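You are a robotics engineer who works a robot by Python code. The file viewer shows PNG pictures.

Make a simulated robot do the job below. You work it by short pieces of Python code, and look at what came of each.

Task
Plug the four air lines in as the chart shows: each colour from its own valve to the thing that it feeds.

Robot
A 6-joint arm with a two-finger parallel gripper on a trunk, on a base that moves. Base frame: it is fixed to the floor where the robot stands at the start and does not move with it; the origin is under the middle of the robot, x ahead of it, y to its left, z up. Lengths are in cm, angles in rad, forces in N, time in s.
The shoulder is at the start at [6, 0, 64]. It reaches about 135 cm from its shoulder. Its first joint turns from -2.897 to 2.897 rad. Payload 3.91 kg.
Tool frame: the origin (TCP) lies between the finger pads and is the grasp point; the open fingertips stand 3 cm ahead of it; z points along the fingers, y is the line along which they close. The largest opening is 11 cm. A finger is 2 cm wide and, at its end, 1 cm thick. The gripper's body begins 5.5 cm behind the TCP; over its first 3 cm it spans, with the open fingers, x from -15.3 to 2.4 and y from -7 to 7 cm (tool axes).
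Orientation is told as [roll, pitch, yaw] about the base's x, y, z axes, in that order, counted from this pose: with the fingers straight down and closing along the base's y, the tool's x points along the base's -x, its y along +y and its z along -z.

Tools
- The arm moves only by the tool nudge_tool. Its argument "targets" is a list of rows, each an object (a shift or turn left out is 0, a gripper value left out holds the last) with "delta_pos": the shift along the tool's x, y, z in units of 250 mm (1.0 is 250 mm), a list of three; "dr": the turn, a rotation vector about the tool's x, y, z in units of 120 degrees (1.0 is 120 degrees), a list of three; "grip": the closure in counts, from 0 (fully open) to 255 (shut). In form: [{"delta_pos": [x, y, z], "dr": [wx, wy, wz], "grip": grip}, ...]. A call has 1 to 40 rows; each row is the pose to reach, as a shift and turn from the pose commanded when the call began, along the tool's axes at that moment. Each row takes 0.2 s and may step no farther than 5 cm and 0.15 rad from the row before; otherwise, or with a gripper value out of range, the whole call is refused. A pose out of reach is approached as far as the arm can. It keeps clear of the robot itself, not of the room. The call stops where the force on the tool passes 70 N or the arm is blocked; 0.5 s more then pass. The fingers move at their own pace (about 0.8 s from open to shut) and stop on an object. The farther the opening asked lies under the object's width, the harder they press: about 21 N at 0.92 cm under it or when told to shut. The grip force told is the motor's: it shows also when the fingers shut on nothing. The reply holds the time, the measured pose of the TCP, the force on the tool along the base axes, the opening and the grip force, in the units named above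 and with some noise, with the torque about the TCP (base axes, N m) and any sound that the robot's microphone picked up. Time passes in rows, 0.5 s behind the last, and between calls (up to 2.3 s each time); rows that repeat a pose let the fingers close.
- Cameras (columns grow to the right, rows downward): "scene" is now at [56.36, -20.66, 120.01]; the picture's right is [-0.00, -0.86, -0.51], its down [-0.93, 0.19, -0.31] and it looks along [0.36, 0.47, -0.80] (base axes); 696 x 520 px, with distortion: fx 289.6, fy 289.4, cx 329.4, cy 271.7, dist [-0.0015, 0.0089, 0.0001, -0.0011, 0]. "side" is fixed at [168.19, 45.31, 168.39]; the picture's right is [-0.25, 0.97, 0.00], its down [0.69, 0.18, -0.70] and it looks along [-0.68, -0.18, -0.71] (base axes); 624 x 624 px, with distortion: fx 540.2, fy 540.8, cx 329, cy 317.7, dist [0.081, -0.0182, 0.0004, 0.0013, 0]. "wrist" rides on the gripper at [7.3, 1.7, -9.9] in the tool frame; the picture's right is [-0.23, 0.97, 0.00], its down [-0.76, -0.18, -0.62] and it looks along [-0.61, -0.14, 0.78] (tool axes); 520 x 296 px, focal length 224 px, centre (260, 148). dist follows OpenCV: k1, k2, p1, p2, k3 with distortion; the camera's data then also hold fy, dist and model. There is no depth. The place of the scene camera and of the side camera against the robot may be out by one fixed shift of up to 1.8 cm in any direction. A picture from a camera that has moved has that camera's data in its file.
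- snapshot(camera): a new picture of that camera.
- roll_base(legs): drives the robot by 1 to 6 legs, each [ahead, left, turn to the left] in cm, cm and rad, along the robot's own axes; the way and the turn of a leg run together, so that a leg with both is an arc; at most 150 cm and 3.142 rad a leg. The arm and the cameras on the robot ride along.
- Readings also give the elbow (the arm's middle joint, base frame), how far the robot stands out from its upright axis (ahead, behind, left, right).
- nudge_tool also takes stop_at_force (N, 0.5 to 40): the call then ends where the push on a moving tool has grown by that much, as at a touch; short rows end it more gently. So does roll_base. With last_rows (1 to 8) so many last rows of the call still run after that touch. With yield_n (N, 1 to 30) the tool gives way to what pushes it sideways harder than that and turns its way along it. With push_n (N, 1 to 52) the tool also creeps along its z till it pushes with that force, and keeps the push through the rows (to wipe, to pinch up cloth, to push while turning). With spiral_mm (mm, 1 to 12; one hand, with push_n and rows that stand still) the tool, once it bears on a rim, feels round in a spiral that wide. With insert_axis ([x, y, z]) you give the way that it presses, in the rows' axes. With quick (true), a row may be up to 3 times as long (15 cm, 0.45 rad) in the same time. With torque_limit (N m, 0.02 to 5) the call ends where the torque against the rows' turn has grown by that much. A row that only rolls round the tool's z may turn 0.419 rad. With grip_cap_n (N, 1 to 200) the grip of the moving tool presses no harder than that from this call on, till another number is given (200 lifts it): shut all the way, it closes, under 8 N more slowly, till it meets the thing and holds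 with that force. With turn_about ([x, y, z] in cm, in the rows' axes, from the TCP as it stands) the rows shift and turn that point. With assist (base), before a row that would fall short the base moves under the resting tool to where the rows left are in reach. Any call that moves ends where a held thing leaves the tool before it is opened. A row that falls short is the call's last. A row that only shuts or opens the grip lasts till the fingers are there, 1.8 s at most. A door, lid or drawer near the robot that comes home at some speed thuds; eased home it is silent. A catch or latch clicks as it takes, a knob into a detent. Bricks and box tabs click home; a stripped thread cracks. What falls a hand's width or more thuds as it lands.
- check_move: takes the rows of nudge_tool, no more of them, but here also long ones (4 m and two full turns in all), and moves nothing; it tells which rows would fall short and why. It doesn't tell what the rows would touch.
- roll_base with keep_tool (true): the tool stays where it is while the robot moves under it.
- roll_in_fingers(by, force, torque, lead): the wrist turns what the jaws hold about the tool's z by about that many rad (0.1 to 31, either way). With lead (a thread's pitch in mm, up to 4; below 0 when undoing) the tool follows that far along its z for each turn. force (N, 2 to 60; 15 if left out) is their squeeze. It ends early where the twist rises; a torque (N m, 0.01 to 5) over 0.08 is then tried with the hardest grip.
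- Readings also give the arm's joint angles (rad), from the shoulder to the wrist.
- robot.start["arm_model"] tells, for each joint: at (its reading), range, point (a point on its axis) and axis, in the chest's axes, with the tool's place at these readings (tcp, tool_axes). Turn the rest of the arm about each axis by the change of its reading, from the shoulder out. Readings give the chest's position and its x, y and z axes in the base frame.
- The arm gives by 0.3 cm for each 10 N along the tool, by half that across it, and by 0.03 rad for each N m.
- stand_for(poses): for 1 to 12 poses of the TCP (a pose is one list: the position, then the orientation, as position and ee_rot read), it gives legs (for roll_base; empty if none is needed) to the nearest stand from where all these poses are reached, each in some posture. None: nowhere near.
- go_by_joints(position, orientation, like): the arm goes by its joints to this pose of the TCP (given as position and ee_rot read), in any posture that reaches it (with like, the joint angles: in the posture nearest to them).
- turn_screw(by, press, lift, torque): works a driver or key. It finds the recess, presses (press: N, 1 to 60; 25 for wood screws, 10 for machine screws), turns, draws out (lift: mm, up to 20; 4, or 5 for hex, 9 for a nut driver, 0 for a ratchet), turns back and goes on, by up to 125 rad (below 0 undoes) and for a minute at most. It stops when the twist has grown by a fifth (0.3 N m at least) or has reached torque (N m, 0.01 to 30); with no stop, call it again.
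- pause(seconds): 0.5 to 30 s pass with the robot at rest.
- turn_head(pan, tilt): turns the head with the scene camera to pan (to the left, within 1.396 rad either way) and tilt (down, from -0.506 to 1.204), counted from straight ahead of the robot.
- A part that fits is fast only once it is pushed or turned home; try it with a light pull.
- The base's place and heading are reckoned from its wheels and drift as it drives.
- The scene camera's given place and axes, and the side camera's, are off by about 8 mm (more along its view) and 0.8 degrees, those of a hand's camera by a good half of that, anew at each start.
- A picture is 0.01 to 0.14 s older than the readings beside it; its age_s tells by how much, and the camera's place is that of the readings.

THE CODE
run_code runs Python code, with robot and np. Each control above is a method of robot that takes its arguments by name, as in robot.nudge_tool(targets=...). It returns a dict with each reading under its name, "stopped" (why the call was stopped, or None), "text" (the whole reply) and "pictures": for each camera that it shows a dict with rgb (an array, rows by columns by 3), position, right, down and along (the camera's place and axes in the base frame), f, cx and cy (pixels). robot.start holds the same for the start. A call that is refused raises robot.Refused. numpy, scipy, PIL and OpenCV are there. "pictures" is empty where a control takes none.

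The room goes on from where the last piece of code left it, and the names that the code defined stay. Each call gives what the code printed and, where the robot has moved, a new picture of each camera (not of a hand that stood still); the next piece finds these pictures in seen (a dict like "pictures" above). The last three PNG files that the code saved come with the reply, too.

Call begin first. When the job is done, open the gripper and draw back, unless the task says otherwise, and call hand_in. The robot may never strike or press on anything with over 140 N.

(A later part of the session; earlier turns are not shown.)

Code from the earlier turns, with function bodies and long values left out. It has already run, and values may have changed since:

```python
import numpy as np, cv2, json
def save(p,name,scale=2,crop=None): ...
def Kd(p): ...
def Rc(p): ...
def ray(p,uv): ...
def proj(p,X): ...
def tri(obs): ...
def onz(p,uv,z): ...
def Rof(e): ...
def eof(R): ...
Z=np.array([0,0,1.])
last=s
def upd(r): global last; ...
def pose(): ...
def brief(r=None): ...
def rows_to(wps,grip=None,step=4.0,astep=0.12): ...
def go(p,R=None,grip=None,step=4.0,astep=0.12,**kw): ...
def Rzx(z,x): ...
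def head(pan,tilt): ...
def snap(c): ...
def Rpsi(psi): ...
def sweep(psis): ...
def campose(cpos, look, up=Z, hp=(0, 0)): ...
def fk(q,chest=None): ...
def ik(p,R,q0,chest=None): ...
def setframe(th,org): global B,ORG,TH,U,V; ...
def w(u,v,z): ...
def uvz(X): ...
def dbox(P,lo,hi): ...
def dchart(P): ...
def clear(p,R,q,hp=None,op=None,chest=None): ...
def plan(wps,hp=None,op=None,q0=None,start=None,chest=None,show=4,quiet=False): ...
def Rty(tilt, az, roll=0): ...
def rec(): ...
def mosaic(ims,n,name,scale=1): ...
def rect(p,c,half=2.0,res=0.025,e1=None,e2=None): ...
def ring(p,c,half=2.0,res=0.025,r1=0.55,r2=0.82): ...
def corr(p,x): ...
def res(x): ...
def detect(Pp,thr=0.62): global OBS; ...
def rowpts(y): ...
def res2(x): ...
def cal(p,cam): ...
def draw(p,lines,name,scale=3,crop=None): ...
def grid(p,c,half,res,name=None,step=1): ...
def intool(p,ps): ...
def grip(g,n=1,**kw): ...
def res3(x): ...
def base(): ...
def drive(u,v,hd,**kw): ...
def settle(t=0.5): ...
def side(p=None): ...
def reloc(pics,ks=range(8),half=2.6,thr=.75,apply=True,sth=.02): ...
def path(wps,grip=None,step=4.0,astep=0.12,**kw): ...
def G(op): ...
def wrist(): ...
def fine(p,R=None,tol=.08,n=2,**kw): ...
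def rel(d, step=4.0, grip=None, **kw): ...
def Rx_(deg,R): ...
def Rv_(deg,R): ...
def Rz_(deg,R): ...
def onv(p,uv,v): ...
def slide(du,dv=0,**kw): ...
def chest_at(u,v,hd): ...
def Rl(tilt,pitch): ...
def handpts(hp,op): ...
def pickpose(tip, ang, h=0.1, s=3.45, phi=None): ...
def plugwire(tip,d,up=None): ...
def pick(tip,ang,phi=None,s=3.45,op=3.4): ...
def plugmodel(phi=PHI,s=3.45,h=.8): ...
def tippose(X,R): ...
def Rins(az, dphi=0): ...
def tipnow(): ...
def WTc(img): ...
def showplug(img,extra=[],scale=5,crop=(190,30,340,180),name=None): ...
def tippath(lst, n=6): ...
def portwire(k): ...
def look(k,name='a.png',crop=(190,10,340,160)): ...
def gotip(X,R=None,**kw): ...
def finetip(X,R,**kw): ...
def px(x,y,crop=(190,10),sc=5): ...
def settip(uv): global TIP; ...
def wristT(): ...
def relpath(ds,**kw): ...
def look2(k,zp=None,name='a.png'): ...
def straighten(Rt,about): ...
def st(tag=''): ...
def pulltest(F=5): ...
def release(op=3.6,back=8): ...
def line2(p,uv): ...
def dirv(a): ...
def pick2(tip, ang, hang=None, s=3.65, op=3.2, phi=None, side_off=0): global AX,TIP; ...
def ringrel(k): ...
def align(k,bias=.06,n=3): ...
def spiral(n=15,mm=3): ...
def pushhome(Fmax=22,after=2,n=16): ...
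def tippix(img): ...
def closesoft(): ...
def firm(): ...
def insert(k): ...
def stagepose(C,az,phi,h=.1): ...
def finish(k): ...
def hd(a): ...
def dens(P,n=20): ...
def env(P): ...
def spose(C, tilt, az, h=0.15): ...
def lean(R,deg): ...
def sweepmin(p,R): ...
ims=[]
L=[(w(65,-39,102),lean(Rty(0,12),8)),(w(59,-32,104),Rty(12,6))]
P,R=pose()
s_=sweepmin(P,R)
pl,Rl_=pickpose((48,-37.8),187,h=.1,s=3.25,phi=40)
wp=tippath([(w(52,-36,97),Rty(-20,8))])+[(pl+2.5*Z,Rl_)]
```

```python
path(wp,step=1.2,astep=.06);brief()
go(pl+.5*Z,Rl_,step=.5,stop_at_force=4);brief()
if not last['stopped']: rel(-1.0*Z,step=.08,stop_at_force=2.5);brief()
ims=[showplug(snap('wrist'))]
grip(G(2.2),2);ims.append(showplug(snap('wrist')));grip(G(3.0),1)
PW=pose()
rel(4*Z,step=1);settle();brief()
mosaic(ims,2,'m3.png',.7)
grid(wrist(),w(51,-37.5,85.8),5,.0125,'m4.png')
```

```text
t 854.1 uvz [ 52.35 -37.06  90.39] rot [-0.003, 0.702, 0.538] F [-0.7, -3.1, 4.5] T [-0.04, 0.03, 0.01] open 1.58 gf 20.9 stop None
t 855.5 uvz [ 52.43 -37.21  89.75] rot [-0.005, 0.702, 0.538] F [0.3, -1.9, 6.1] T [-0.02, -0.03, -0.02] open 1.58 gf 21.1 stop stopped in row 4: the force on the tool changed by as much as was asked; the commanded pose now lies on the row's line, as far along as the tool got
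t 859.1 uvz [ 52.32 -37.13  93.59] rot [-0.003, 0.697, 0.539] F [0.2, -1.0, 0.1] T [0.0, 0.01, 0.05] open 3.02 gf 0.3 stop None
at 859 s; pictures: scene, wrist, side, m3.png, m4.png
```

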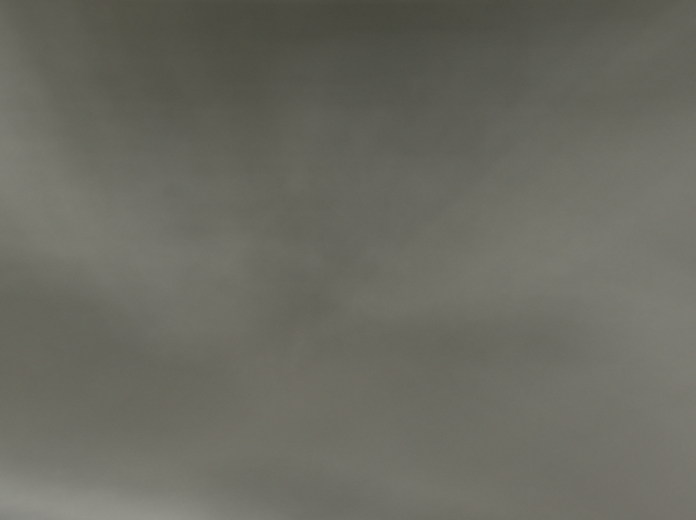

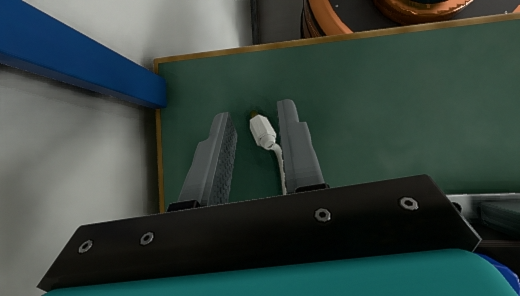

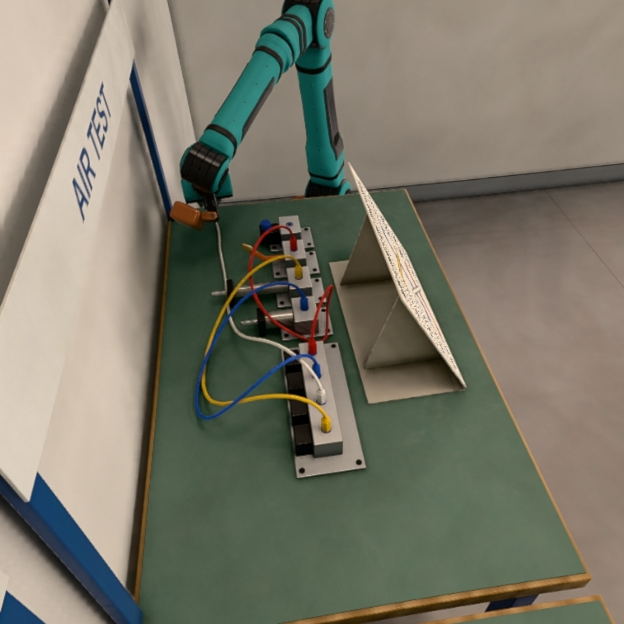

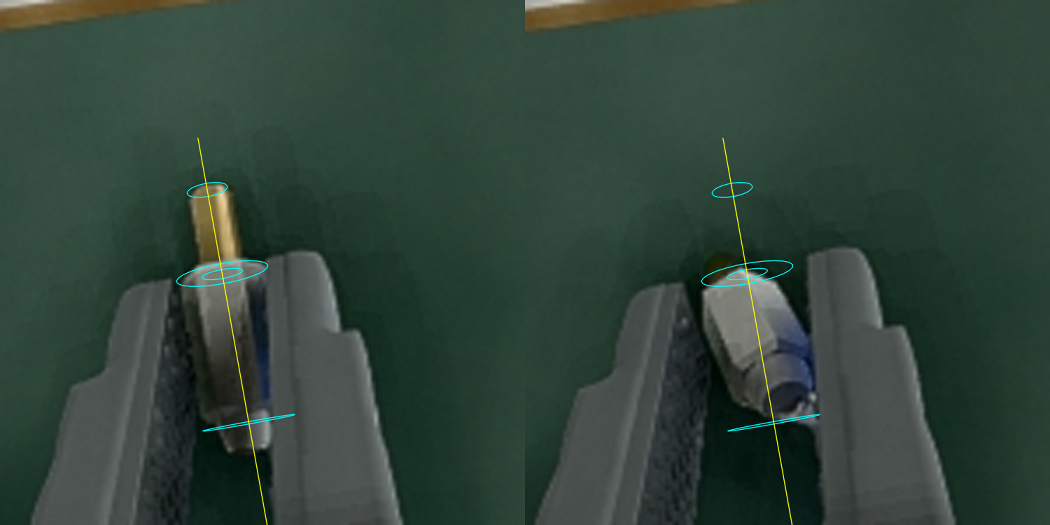

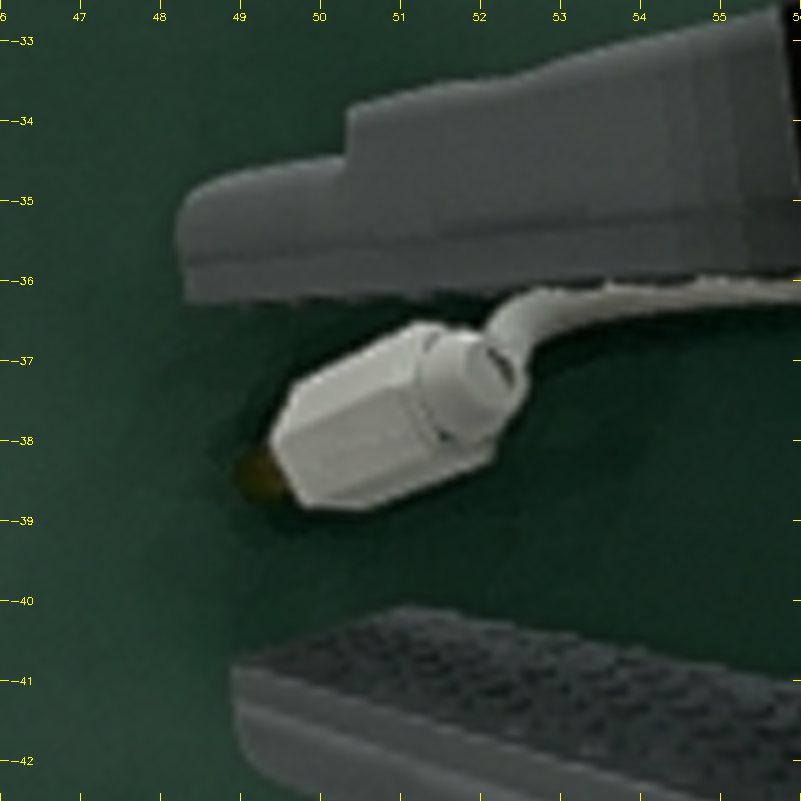

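```python
qq=np.array([.33,.25,0,1.6,0,1.3,-.6])
def cl(p,R,hp,op,n=4):
    q,e=ik(p,R,qq);c=clear(p,R,q,hp=hp,op=op);o=sorted([(d,k) for k,d in c.items() if k!=('fing','table')])[:n]
    return [(a+'-'+b,round(float(d),1)) for d,(a,b) in o]
for hp in[(-1.39,.6),(1.39,.6)]:
    for az,t,le in[(10,0,0),(20,0,0),(0,-8,0),(10,-10,0),(20,-10,0),(10,10,0),(10,0,-5)]:
        p,R=spose((76,-35.6),t or -1,az);R=lean(R,le)
        print('grasp',hp,az,t,le,cl(p,R,hp,2.4))
    for az,t,le in[(15,0,10),(25,0,10),(35,0,5),(30,0,15),(30,-10,15)]:
        R=lean(Rty(t,az),le);p=w(79,-42,85.7)-R[:,2]*2.7
        print('out',hp,az,t,le,cl(p,R,hp,.6))
```

```text
grasp (-1.39, 0.6) 10 0 0 [('body-red', 1.2), ('body-nozzle', 1.7), ('fing-long', 2.9), ('head-blueG', 3.4)]
grasp (-1.39, 0.6) 20 0 0 [('body-nozzle', 1.1), ('body-red', 1.8), ('fing-long', 3.0), ('mount-red', 3.1)]
grasp (-1.39, 0.6) 0 -8 0 [('body-red', 0.4), ('head-blueG', 1.5), ('fing-long', 2.4), ('body-nozzle', 3.2)]
grasp (-1.39, 0.6) 10 -10 0 [('body-red', 0.5), ('head-blueG', 1.3), ('head-yellow', 2.5), ('fing-long', 2.6)]
grasp (-1.39, 0.6) 20 -10 0 [('body-red', 0.7), ('head-blueG', 1.3), ('head-yellow', 1.6), ('body-nozzle', 1.9)]
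grasp (-1.39, 0.6) 10 10 0 [('body-nozzle', 0.7), ('body-red', 2.3), ('fing-long', 2.7), ('fing-nozzle', 3.4)]
grasp (-1.39, 0.6) 10 0 -5 [('body-red', 1.7), ('body-nozzle', 2.0), ('fing-long', 2.9), ('head-wall', 3.3)]
out (-1.39, 0.6) 15 0 10 [('head-blueG', 1.0), ('head-wall', 1.6), ('body-wall', 3.0), ('fing-rod', 3.1)]
out (-1.39, 0.6) 25 0 10 [('head-blueG', 1.3), ('head-wall', 2.8), ('fing-rod', 3.1), ('body-wall', 3.3)]
out (-1.39, 0.6) 35 0 5 [('head-blueG', 2.0), ('body-wall', 2.8), ('head-wall', 2.9), ('fing-rod', 3.4)]
out (-1.39, 0.6) 30 0 15 [('head-blueG', 1.0), ('head-yellow', 2.7), ('fing-rod', 2.9), ('body-long', 3.3)]
out (-1.39, 0.6) 30 -10 15 [('head-blueG', -1.0), ('head-yellow', 0.4), ('mount-blueG', 1.9), ('body-long', 2.3)]
grasp (1.39, 0.6) 10 0 0 [('head-red', -1.2), ('head-yellow', 0.8), ('body-red', 1.2), ('body-nozzle', 1.7)]
grasp (1.39, 0.6) 20 0 0 [('head-red', -1.5), ('body-nozzle', 1.1), ('head-yellow', 1.1), ('body-red', 1.8)]
grasp (1.39, 0.6) 0 -8 0 [('head-red', -0.7), ('head-yellow', 0.2), ('body-red', 0.4), ('head-blueG', 1.5)]
grasp (1.39, 0.6) 10 -10 0 [('head-red', -1.1), ('head-yellow', -0.7), ('body-red', 0.5), ('head-blueG', 1.3)]
grasp (1.39, 0.6) 20 -10 0 [('head-red', -1.0), ('head-yellow', -0.2), ('body-red', 0.7), ('head-blueG', 1.8)]
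grasp (1.39, 0.6) 10 10 0 [('head-red', -1.3), ('body-nozzle', 0.7), ('body-red', 2.3), ('fing-long', 2.7)]
grasp (1.39, 0.6) 10 0 -5 [('head-red', -0.5), ('head-yellow', 1.5), ('body-red', 1.7), ('body-nozzle', 2.0)]
out (1.39, 0.6) 15 0 10 [('head-red', -0.3), ('head-blueG', 1.0), ('head-yellow', 1.5), ('body-wall', 3.0)]
out (1.39, 0.6) 25 0 10 [('head-red', -0.1), ('head-blueG', 1.3), ('head-yellow', 1.3), ('fing-rod', 3.1)]
out (1.39, 0.6) 35 0 5 [('head-red', 1.2), ('head-blueG', 2.1), ('head-yellow', 2.3), ('body-wall', 2.8)]
out (1.39, 0.6) 30 0 15 [('head-red', -0.7), ('head-yellow', 0.8), ('head-blueG', 1.6), ('head-long', 2.6)]
out (1.39, 0.6) 30 -10 15 [('head-red', -1.4), ('head-yellow', -0.8), ('head-blueG', -0.7), ('head-long', 1.3)]
at 859 s; pictures: none, as the robot has not moved
```

```python
Rg=lean(Rty(2,11),-3)
def endat(u,v,z,R): return w(u,v,z)-R[:,2]*3.0
wp=[(w(58,-36,100),Rty(-22,10)),(w(70,-35.5,100),Rty(0,11)),(endat(76,-35.6,91,Rg),Rg)]
r=plan(wp,op=2.6,show=6)
if r['min']>1.5:
    path(wp,step=2.5,astep=.1,grip=G(2.6));settle();brief()
    grid(wrist(),w(75,-36,85.35),7,.0175,'m3.png')
    save(snap('side'),'m4.png',4,(150,140,380,440))
```

```text
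plan: lim 0.23 err 0.00 jump 0.05 [('fing-nozzle', 2.9), ('fing-long', 3.5), ('head-wall', 3.5), ('body-red', 3.8), ('fing-rod', 4.8), ('fore-sign', 5.3)] q [ 0.33  0.26  0.    1.5   0.07  1.38 -0.72]
t 862.7 uvz [ 75.78 -35.92  94.13] rot [0.052, -0.042, 0.61] F [0.3, -0.6, 0.2] T [0.01, 0.0, 0.0] open 2.61 gf 0.0 stop None
at 863 s; pictures: scene, wrist, side, m3.png, m4.png
```

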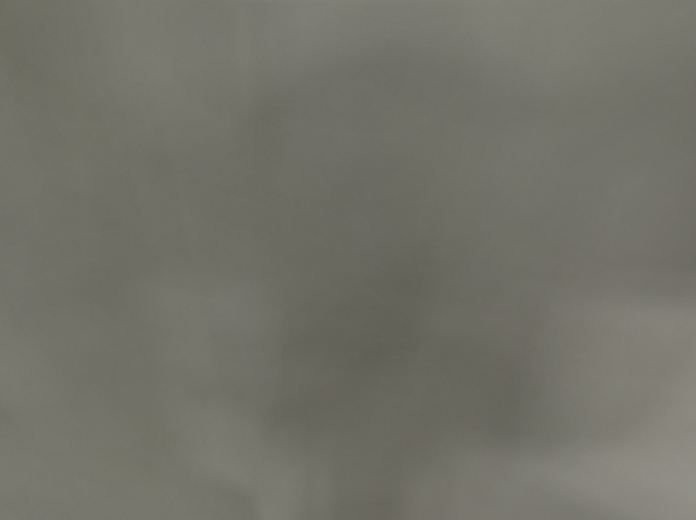

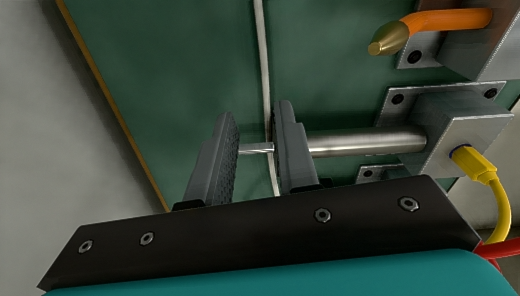

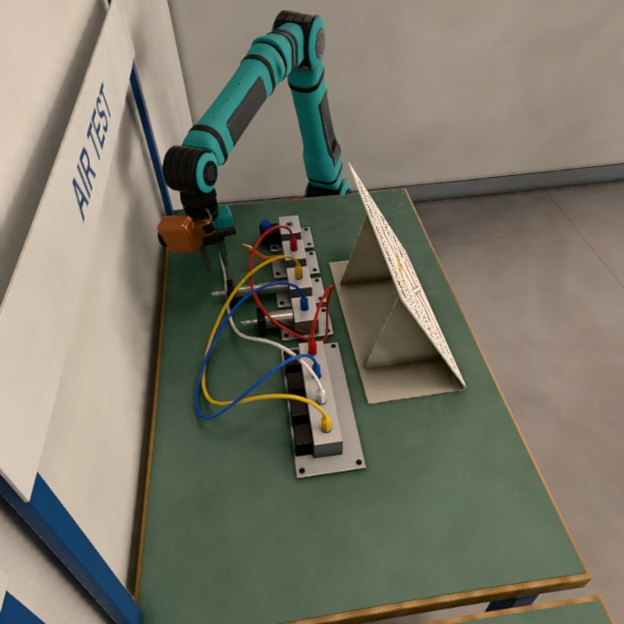

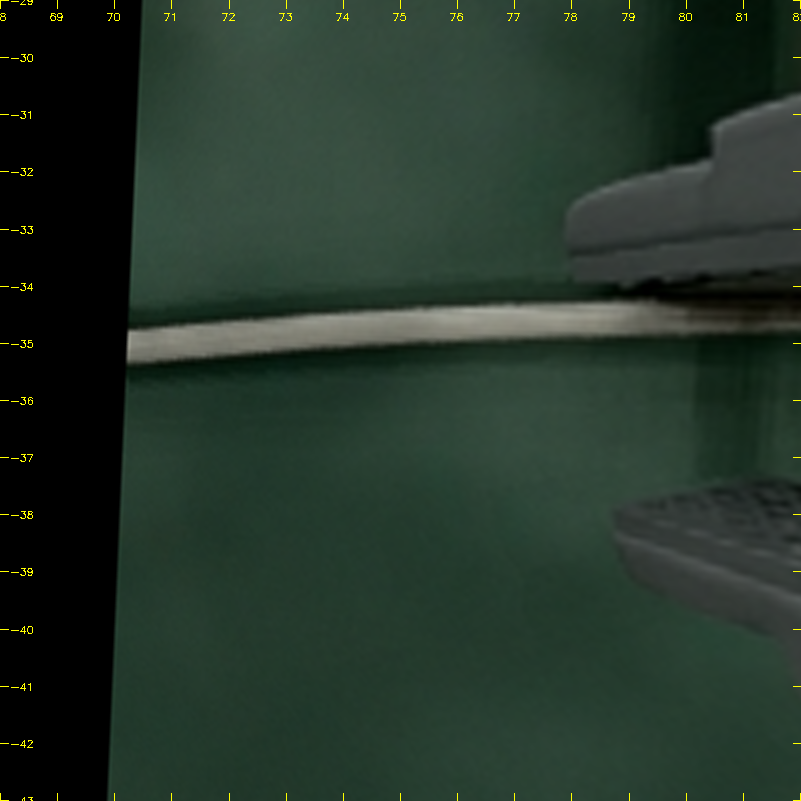

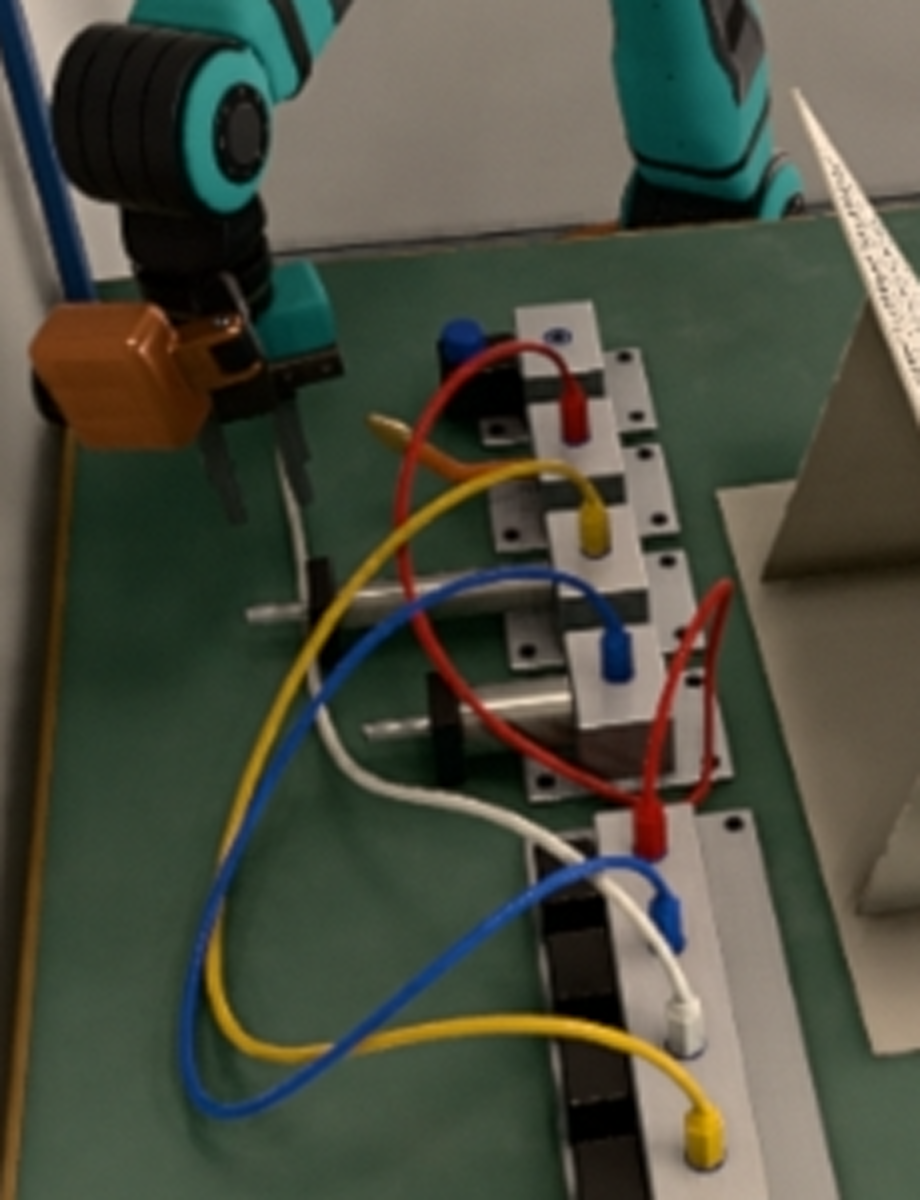

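```python
Rg=lean(Rty(0,6),-2)
pg=endat(76.3,-35.15,85.1,Rg)
r=plan([(pg+3*Z,Rg),(pg,Rg)],op=2.6,show=6)
Ro=lean(Rty(7,28),5)
wpo=[(endat(76.6,-38,85.8,Rty(3,15)),Rty(3,15)),(endat(78,-42.2,85.9,Ro),Ro)]
r2=plan(wpo,op=.6,start=(pg+.5*Z,Rg),q0=r['q'],show=6)
fine(pg+2*Z,Rg,step=1,n=1);brief()
go(pg+.5*Z,Rg,step=.3,stop_at_force=3);brief()
if not last['stopped']: rel(-.9*Z,step=.08,stop_at_force=2.5);brief()
im1=snap('wrist')['rgb']
if uvz(pose()[0])[2]<88.4:
    grip(255,3,grip_cap_n=8);settle(1);brief()
    rel(.6*Z,step=.2);brief()
mosaic([im1,snap('wrist')['rgb']],2,'m3.png',1.6)
```

```text
plan: lim 0.64 err 0.00 jump 0.06 [('fing-table', -0.0), ('body-red', 0.9), ('body-nozzle', 2.1), ('fing-long', 2.6), ('head-blueG', 3.3), ('fing-rod', 3.5)] q [ 0.31  0.28  0.    1.57  0.03  1.3  -0.61]
 plan: lim 0.72 err 0.00 jump 0.10 [('fing-table', 0.6), ('head-wall', 0.8), ('body-wall', 1.7), ('body-nozzle', 2.2), ('body-red', 2.2), ('fing-long', 2.6)] q [ 0.38  0.31  0.    1.51  0.04  1.2  -1.07]
t 865.8 uvz [ 76.18 -35.28  90.05] rot [0.033, -0.005, 0.527] F [1.2, -0.5, -0.7] T [0.0, 0.01, -0.01] open 2.61 gf 0.1 stop None
t 867.2 uvz [ 76.27 -35.26  88.57] rot [0.033, -0.005, 0.527] F [1.0, -0.2, -1.1] T [0.01, 0.01, 0.02] open 2.61 gf 0.1 stop None
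t 869.2 uvz [ 76.31 -35.23  88.1 ] rot [0.033, -0.003, 0.525] F [-2.3, -0.9, 1.8] T [-0.05, 0.04, 0.01] open 2.61 gf 0.0 stop stopped in row 7: the force on the tool changed by as much as was asked; the commanded pose now lies on the row's line, as far along as the tool got
t 872.1 uvz [ 76.29 -35.29  88.04] rot [0.038, -0.007, 0.525] F [-0.8, -0.4, 0.5] T [-0.01, -0.01, -0.04] open 0.56 gf 8.4 stop None
t 873.0 uvz [ 76.28 -35.23  88.68] rot [0.038, -0.009, 0.525] F [0.9, 0.8, 0.1] T [0.02, -0.04, -0.03] open 0.56 gf 9.1 stop None
at 873 s; pictures: scene, wrist, side, m3.png
```

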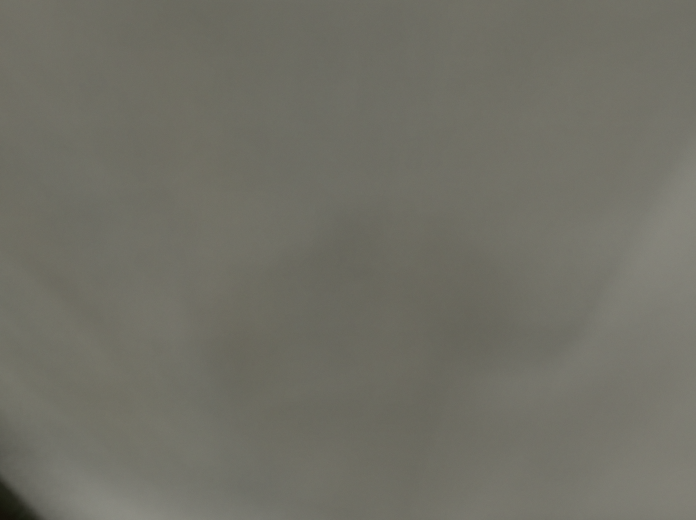

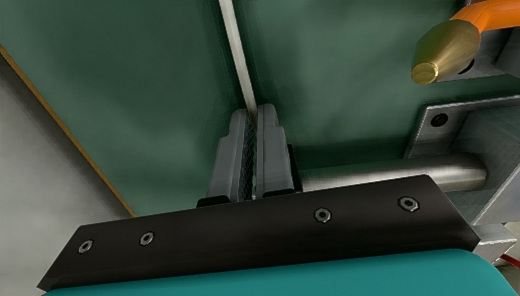

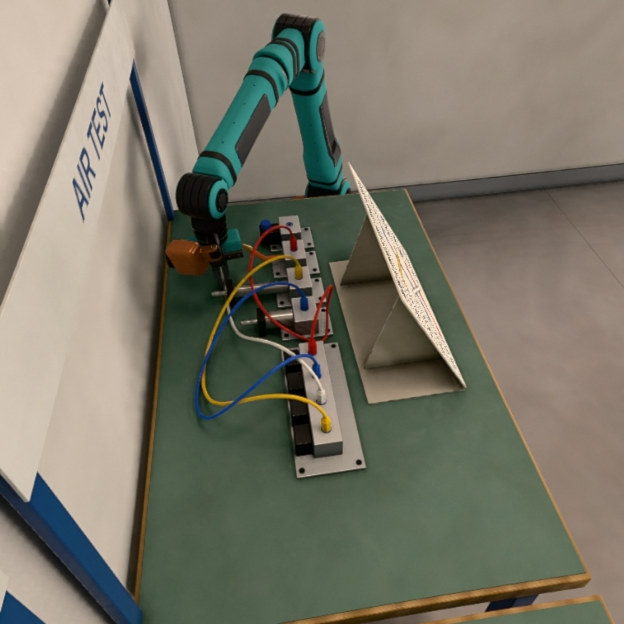

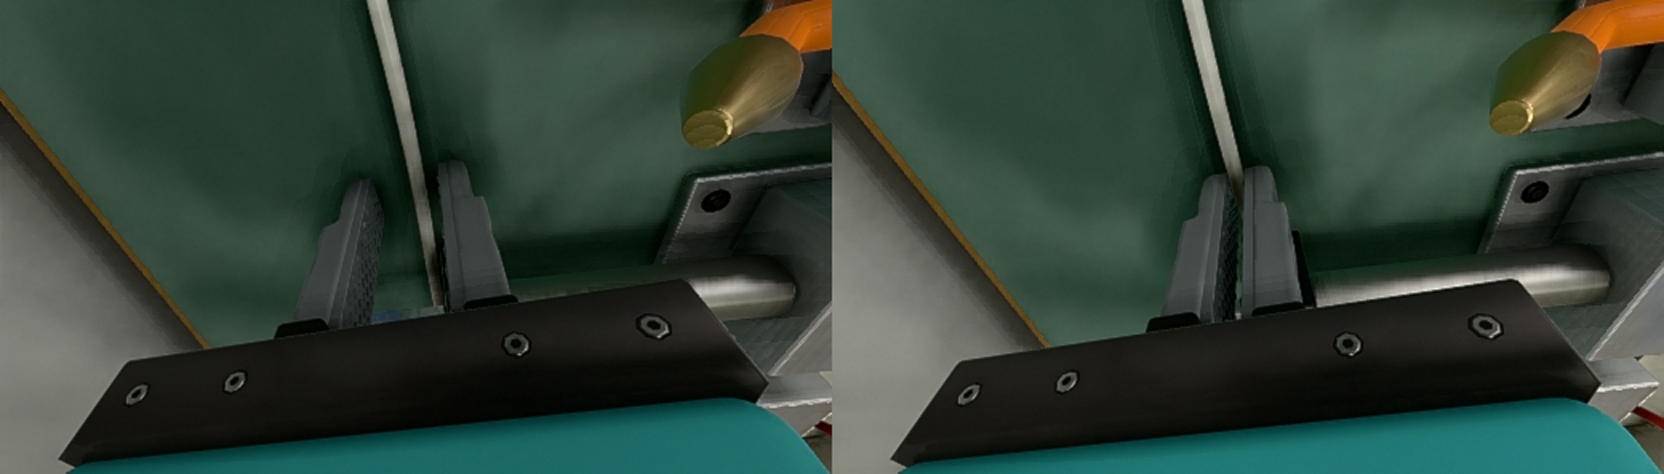

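```python
R1=lean(Rty(2,13),4);Ro=lean(Rty(4,24),13)
wpo=[(endat(76.6,-38,85.8,R1),R1),(endat(77.8,-42.0,86.0,Ro),Ro)]
r=plan(wpo,show=7)
o=[x for x in r['o'] if x[0] not in(('fing','table'),) and x[0][1] not in('red','yellow','blueG')]
if o[0][1]>1.6:
    path(wpo,step=.5,astep=.04,stop_at_force=5);settle();brief()
    save(snap('side'),'m4.png',4,(150,140,380,440))
```

```text
plan: lim 0.73 err 0.00 jump 0.06 [('fing-table', 0.7), ('body-red', 1.8), ('body-nozzle', 2.1), ('fing-long', 2.6), ('head-wall', 3.2), ('fing-rod', 3.4), ('head-blueG', 3.5)] q [ 0.33  0.29  0.    1.55 -0.15  1.15 -0.88]
t 877.0 uvz [ 77.54 -41.31  88.87] rot [-0.209, 0.024, 0.84] F [-0.4, 0.1, -0.3] T [-0.02, -0.02, -0.03] open 0.56 gf 9.1 stop None
at 877 s; pictures: scene, wrist, side, m4.png
```

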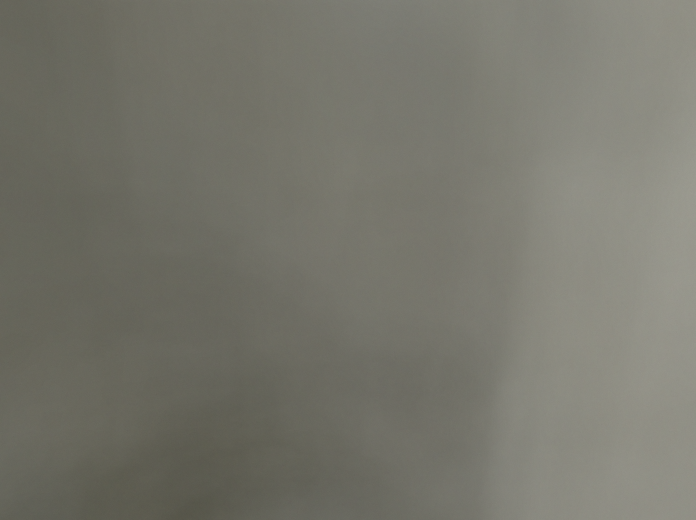

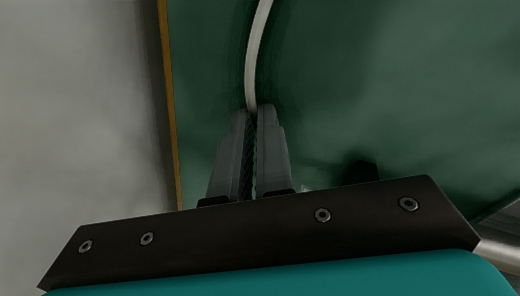

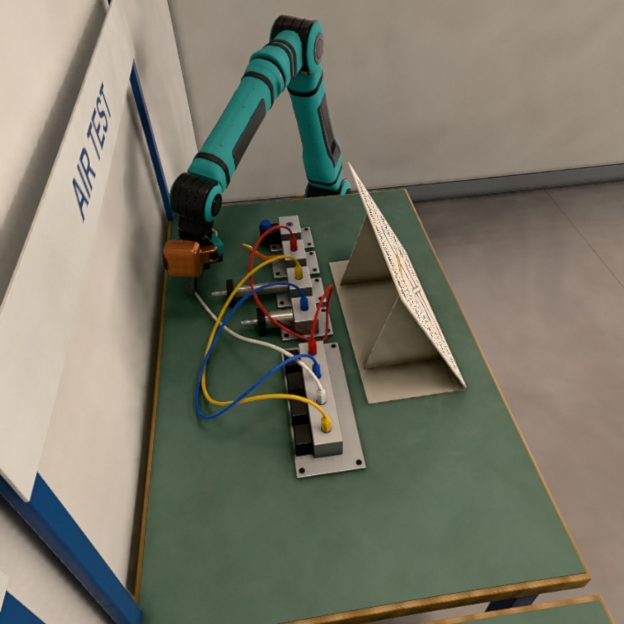

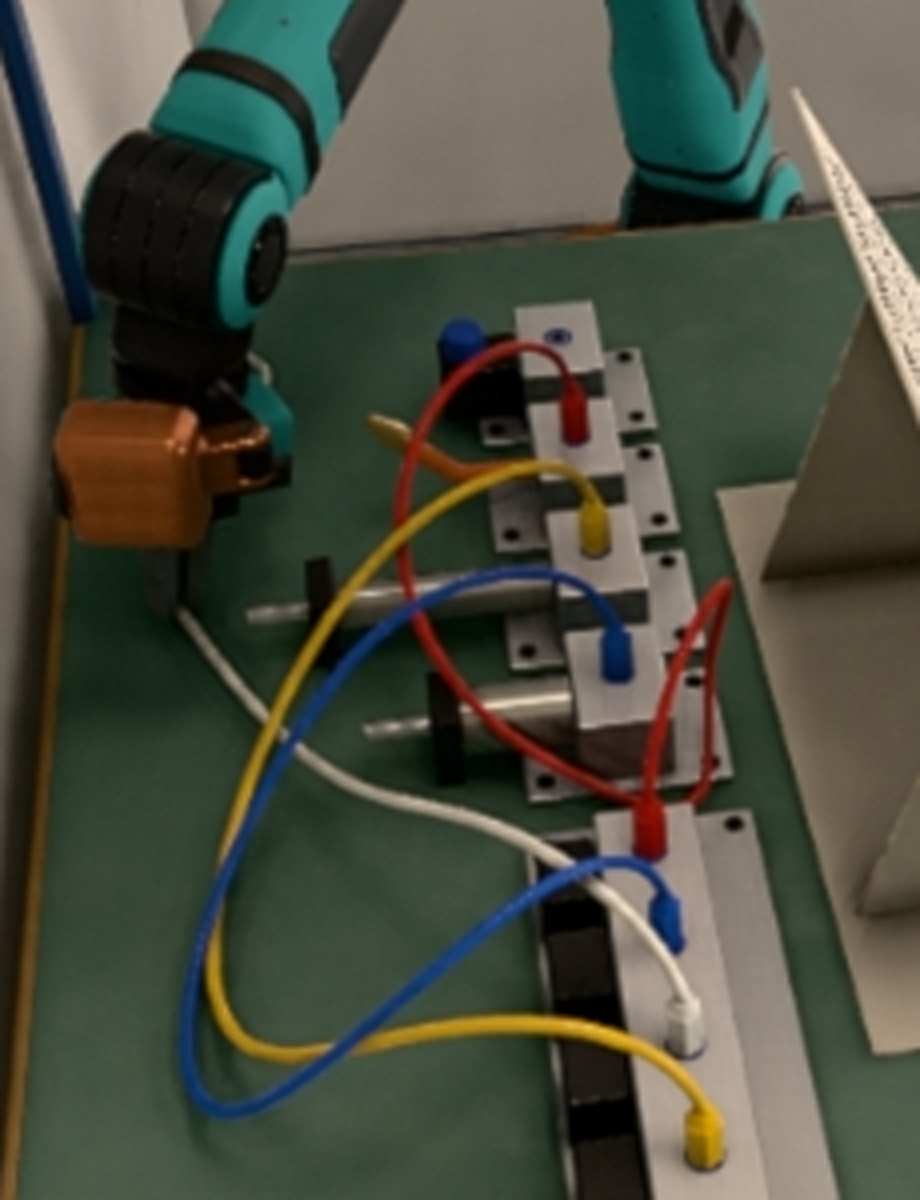

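```python
Ro2=lean(Rty(2,22),14);R3=lean(Rty(0,12),4)
wpa=[(endat(78,-41.8,91,Ro2),Ro2),(endat(78,-41,97,Ro2),Ro2)]
wpb=[(endat(78,-36,97.5,R3),R3),(endat(78,-32.3,96,Rty(0,8)),Rty(0,8))]
r=plan(wpa+wpb,show=7)
o=[x for x in r['o'] if x[0] not in(('fing','table'),) and x[0][1] not in('red','yellow','blueG')]
ims=[]
if o[0][1]>1.6:
    for x in(wpa,wpb):
        path(x,step=.5,astep=.04,stop_at_force=5);brief();ims.append(snap('side')['rgb'][160:440,150:380])
        if last['stopped'] or last['opening']<.3: break
    mosaic(ims,2,'m4.png',4)
```

```text
plan: lim 0.53 err 0.00 jump 0.06 [('fing-red', 2.8), ('fing-table', 3.2), ('head-blueG', 3.2), ('head-wall', 3.4), ('body-wall', 3.9), ('fing-rod', 4.0), ('body-nozzle', 4.8)] q [ 0.26  0.26  0.    1.4   0.    1.48 -0.58]
t 882.2 uvz [ 77.9  -40.32 100.15] rot [-0.225, 0.061, 0.803] F [-0.3, -0.1, 0.4] T [0.0, 0.02, -0.03] open 0.56 gf 9.1 stop None
t 886.4 uvz [ 78.13 -32.49  98.71] rot [-0.002, 0.005, 0.554] F [-0.6, 1.0, -1.1] T [0.0, 0.04, -0.01] open 0.56 gf 8.6 stop None
at 886 s; pictures: scene, wrist, side, m4.png
```

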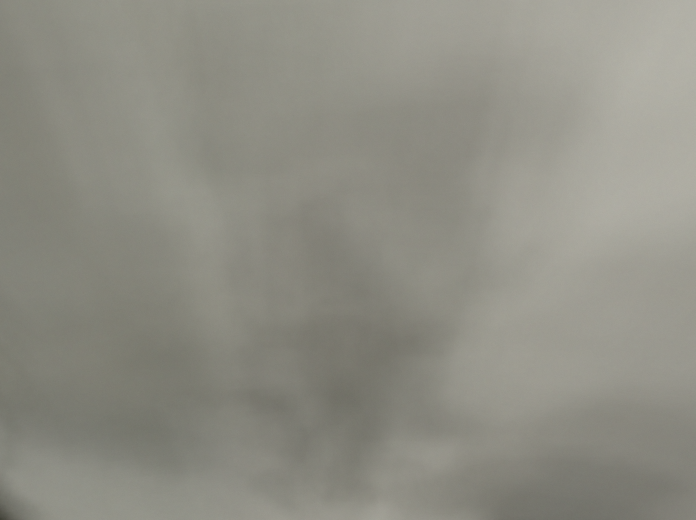

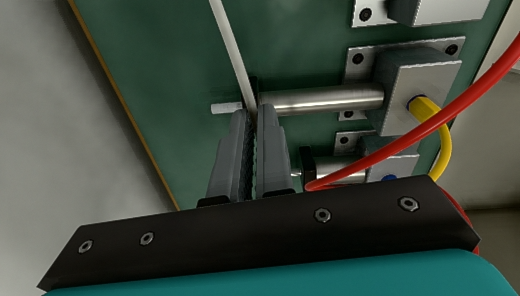

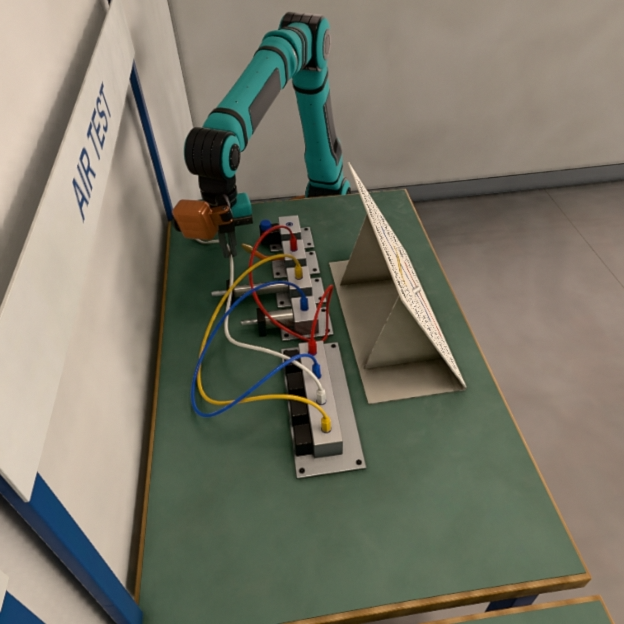

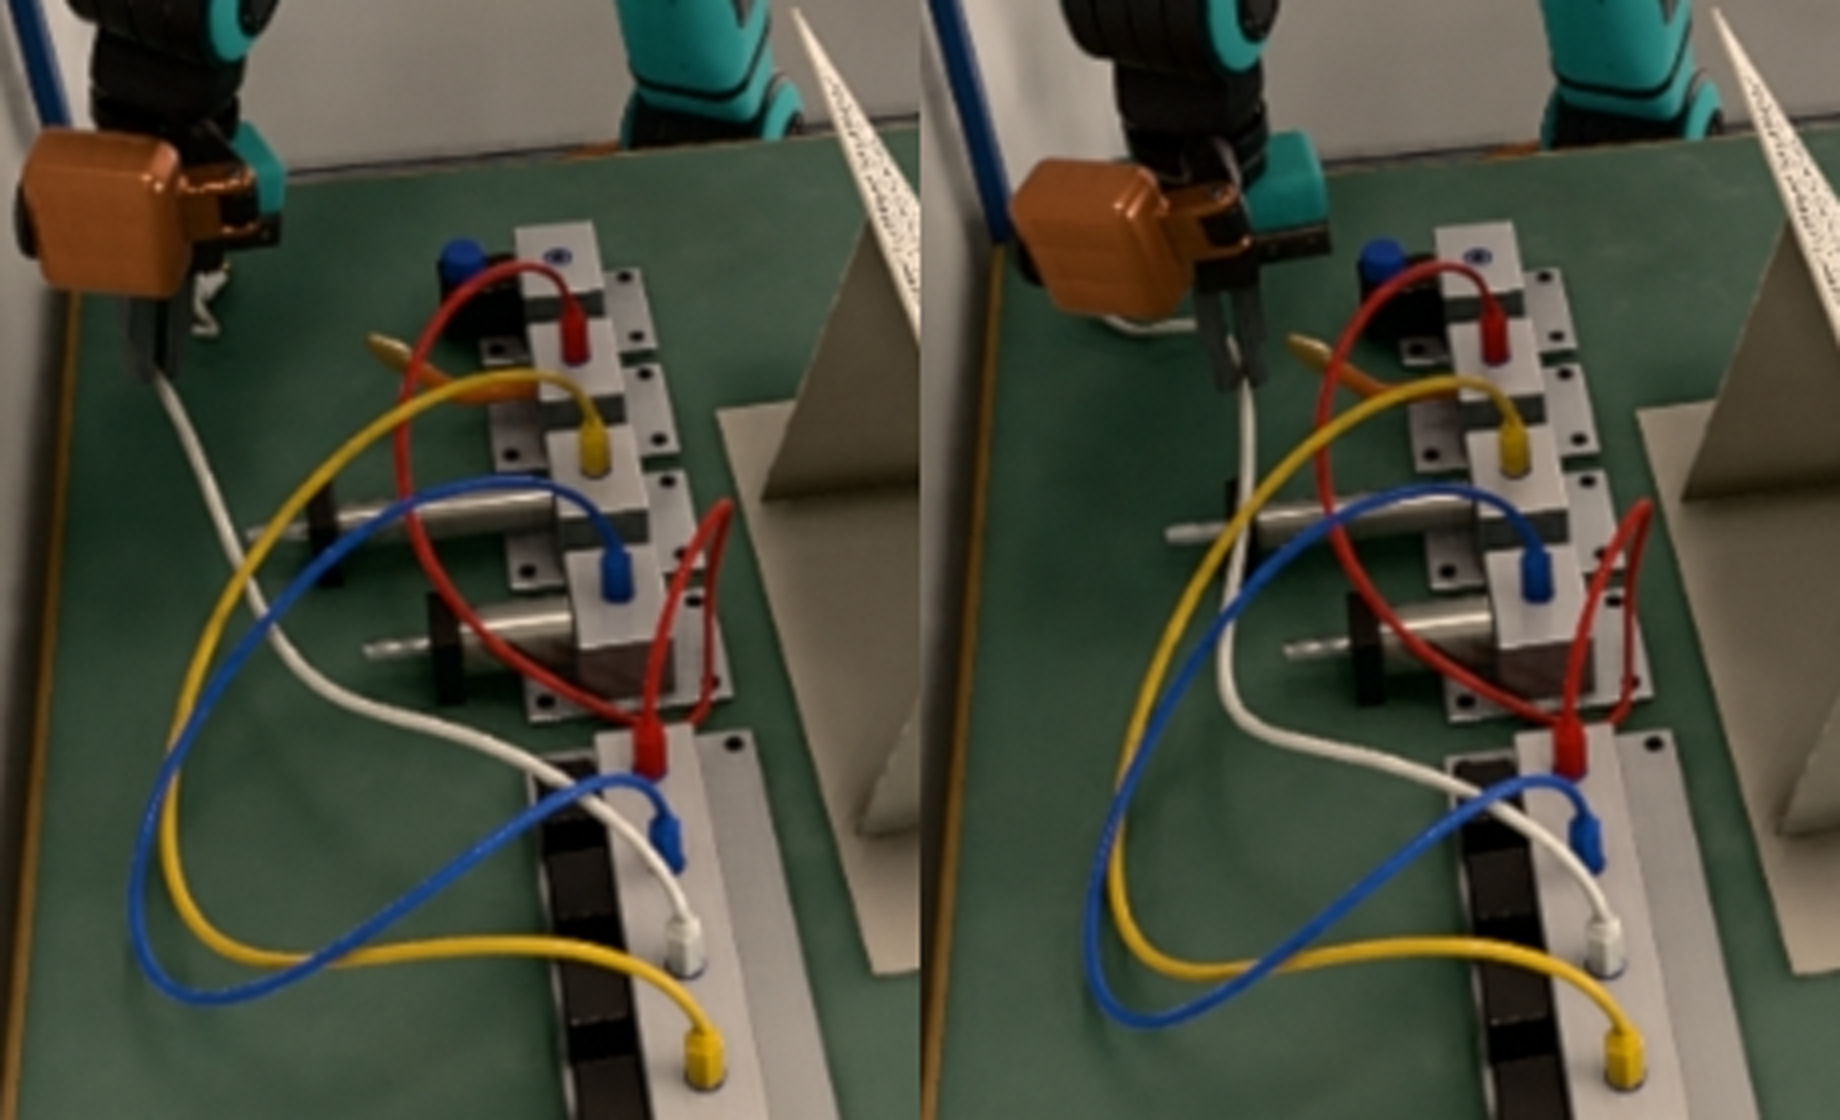

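```python
R4=Rty(0,5)
wpa=[(endat(74.5,-31.5,99,R4),R4)]
wpb=[(endat(76.5,-31.3,95,R4),R4),(endat(77.2,-31.3,91,R4),R4)]
r=plan(wpa+wpb,show=7,op=1.6)
o=[x for x in r['o'] if x[0] not in(('fing','table'),) and x[0][1] not in('red','yellow','blueG')]
ims=[]
if o[0][1]>1.4:
    for x in(wpa,wpb):
        path(x,step=.5,astep=.04,stop_at_force=5);brief();ims.append(snap('side')['rgb'][160:440,150:380])
        if last['stopped'] or last['opening']<.3: break
    mosaic(ims,2,'m4.png',4)
```

```text
plan: lim 0.50 err 0.00 jump 0.03 [('body-red', 1.3), ('fing-red', 1.7), ('fing-long', 2.1), ('fing-nozzle', 3.5), ('head-blueG', 3.7), ('mount-red', 4.2), ('fing-rod', 4.3)] q [ 0.25  0.24  0.    1.51  0.    1.38 -0.52]
t 889.1 uvz [ 74.44 -31.41 102.12] rot [0.003, -0.003, 0.503] F [0.3, -0.1, 0.1] T [-0.02, -0.01, 0.03] open 0.56 gf 9.5 stop None
t 893.3 uvz [ 77.45 -31.27  94.07] rot [-0.005, 0.001, 0.502] F [0.3, 0.6, -0.3] T [0.01, 0.0, -0.02] open 0.56 gf 8.5 stop None
at 893 s; pictures: scene, wrist, side, m4.png
```

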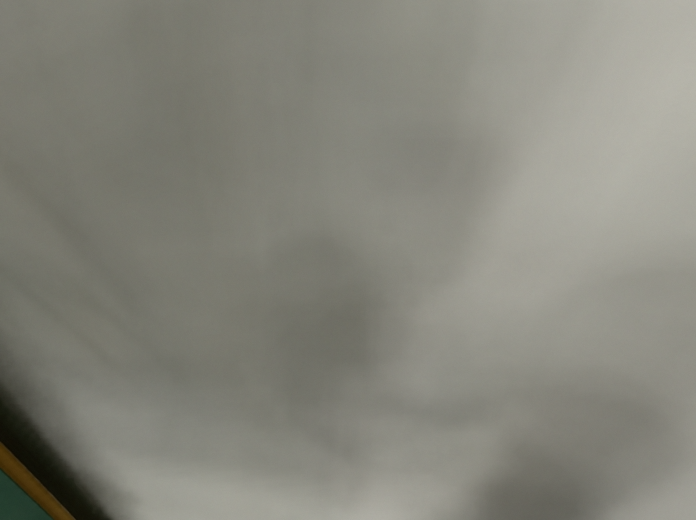

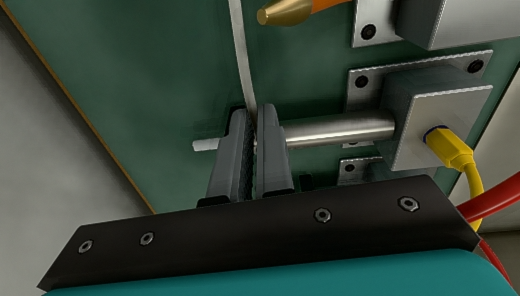

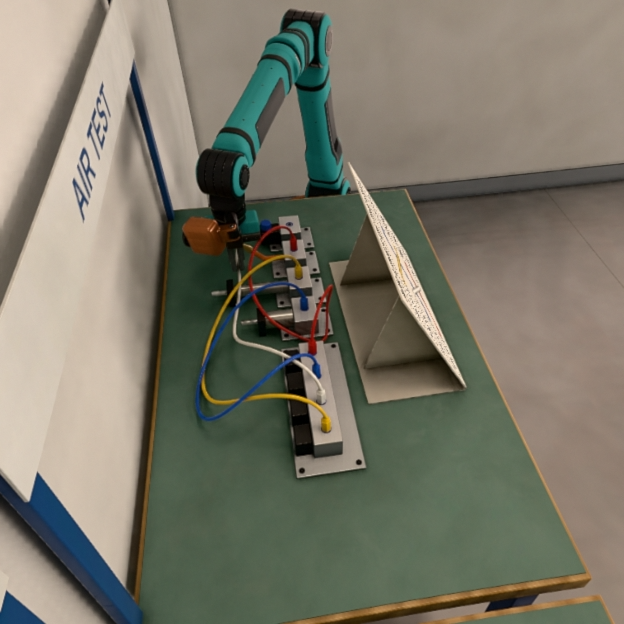

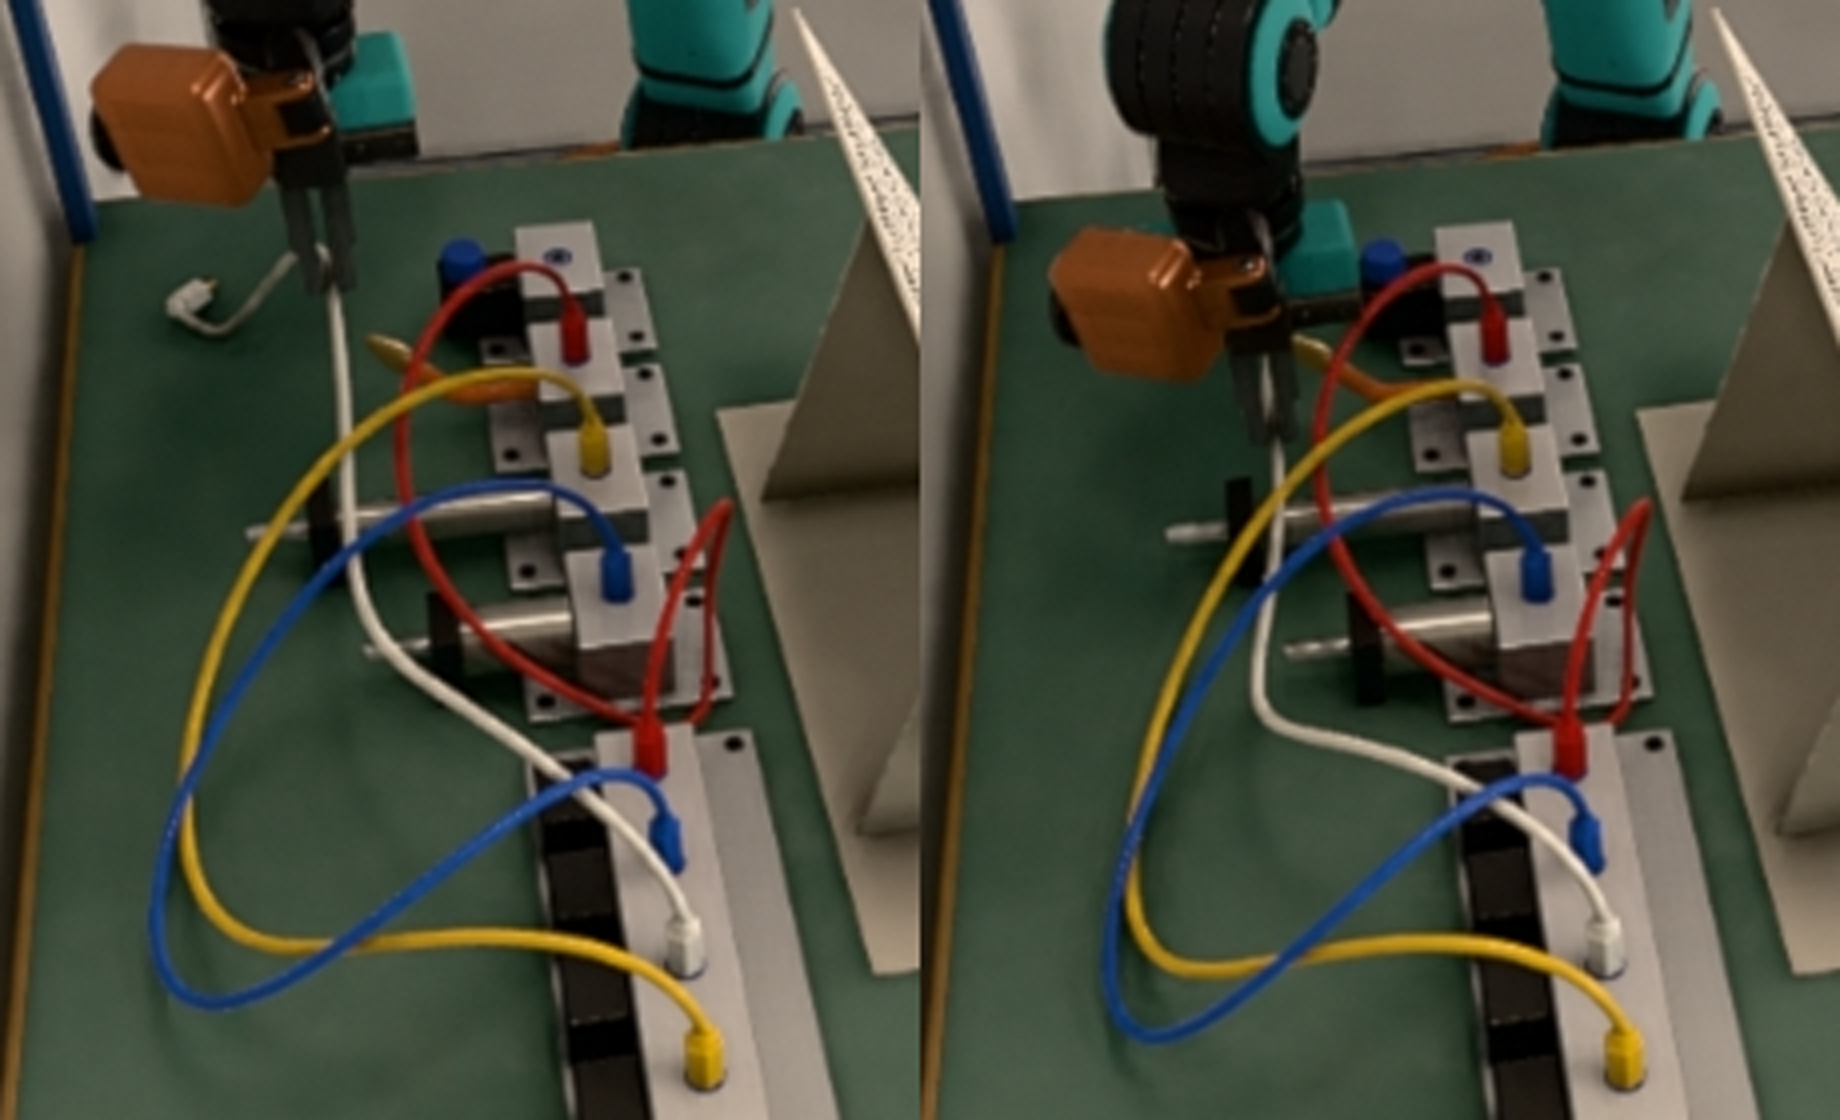

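```python
grip(G(1.8),2);brief()
wp=[(w(76,-32.5,102),Rty(0,6)),(w(64,-35,101),Rty(-8,10)),(w(59,-37,98),Rty(-20,12))]
r=plan(wp,op=3,show=6)
if r['min']>1.0:
    path(wp[:1],step=1.5,astep=.07);path(wp[1:],step=2,astep=.08,grip=G(5));settle();brief()
    grid(wrist(),w(57,-39,85.7),8,.02,'m3.png')
    save(snap('side'),'m4.png',5,(150,180,380,400))
```

```text
t 894.1 uvz [ 77.41 -31.27  94.04] rot [0.0, 0.0, 0.51] F [0.2, 0.3, 0.2] T [0.0, 0.03, 0.01] open 1.82 gf 0.0 stop None
 plan: lim 0.36 err 0.00 jump 0.05 [('fing-red', 1.5), ('fing-nozzle', 3.6), ('body-red', 4.0), ('head-wall', 4.2), ('fing-long', 4.5), ('head-blueG', 5.8)] q [ 0.38  0.1   0.    1.64 -0.24  1.64 -0.76]
t 899.0 uvz [ 58.73 -37.09  97.65] rot [0.003, 0.349, 0.631] F [-0.9, -0.5, 0.6] T [-0.01, 0.01, 0.0] open 5.05 gf 0.1 stop None
at 899 s; pictures: scene, wrist, side, m3.png, m4.png
```

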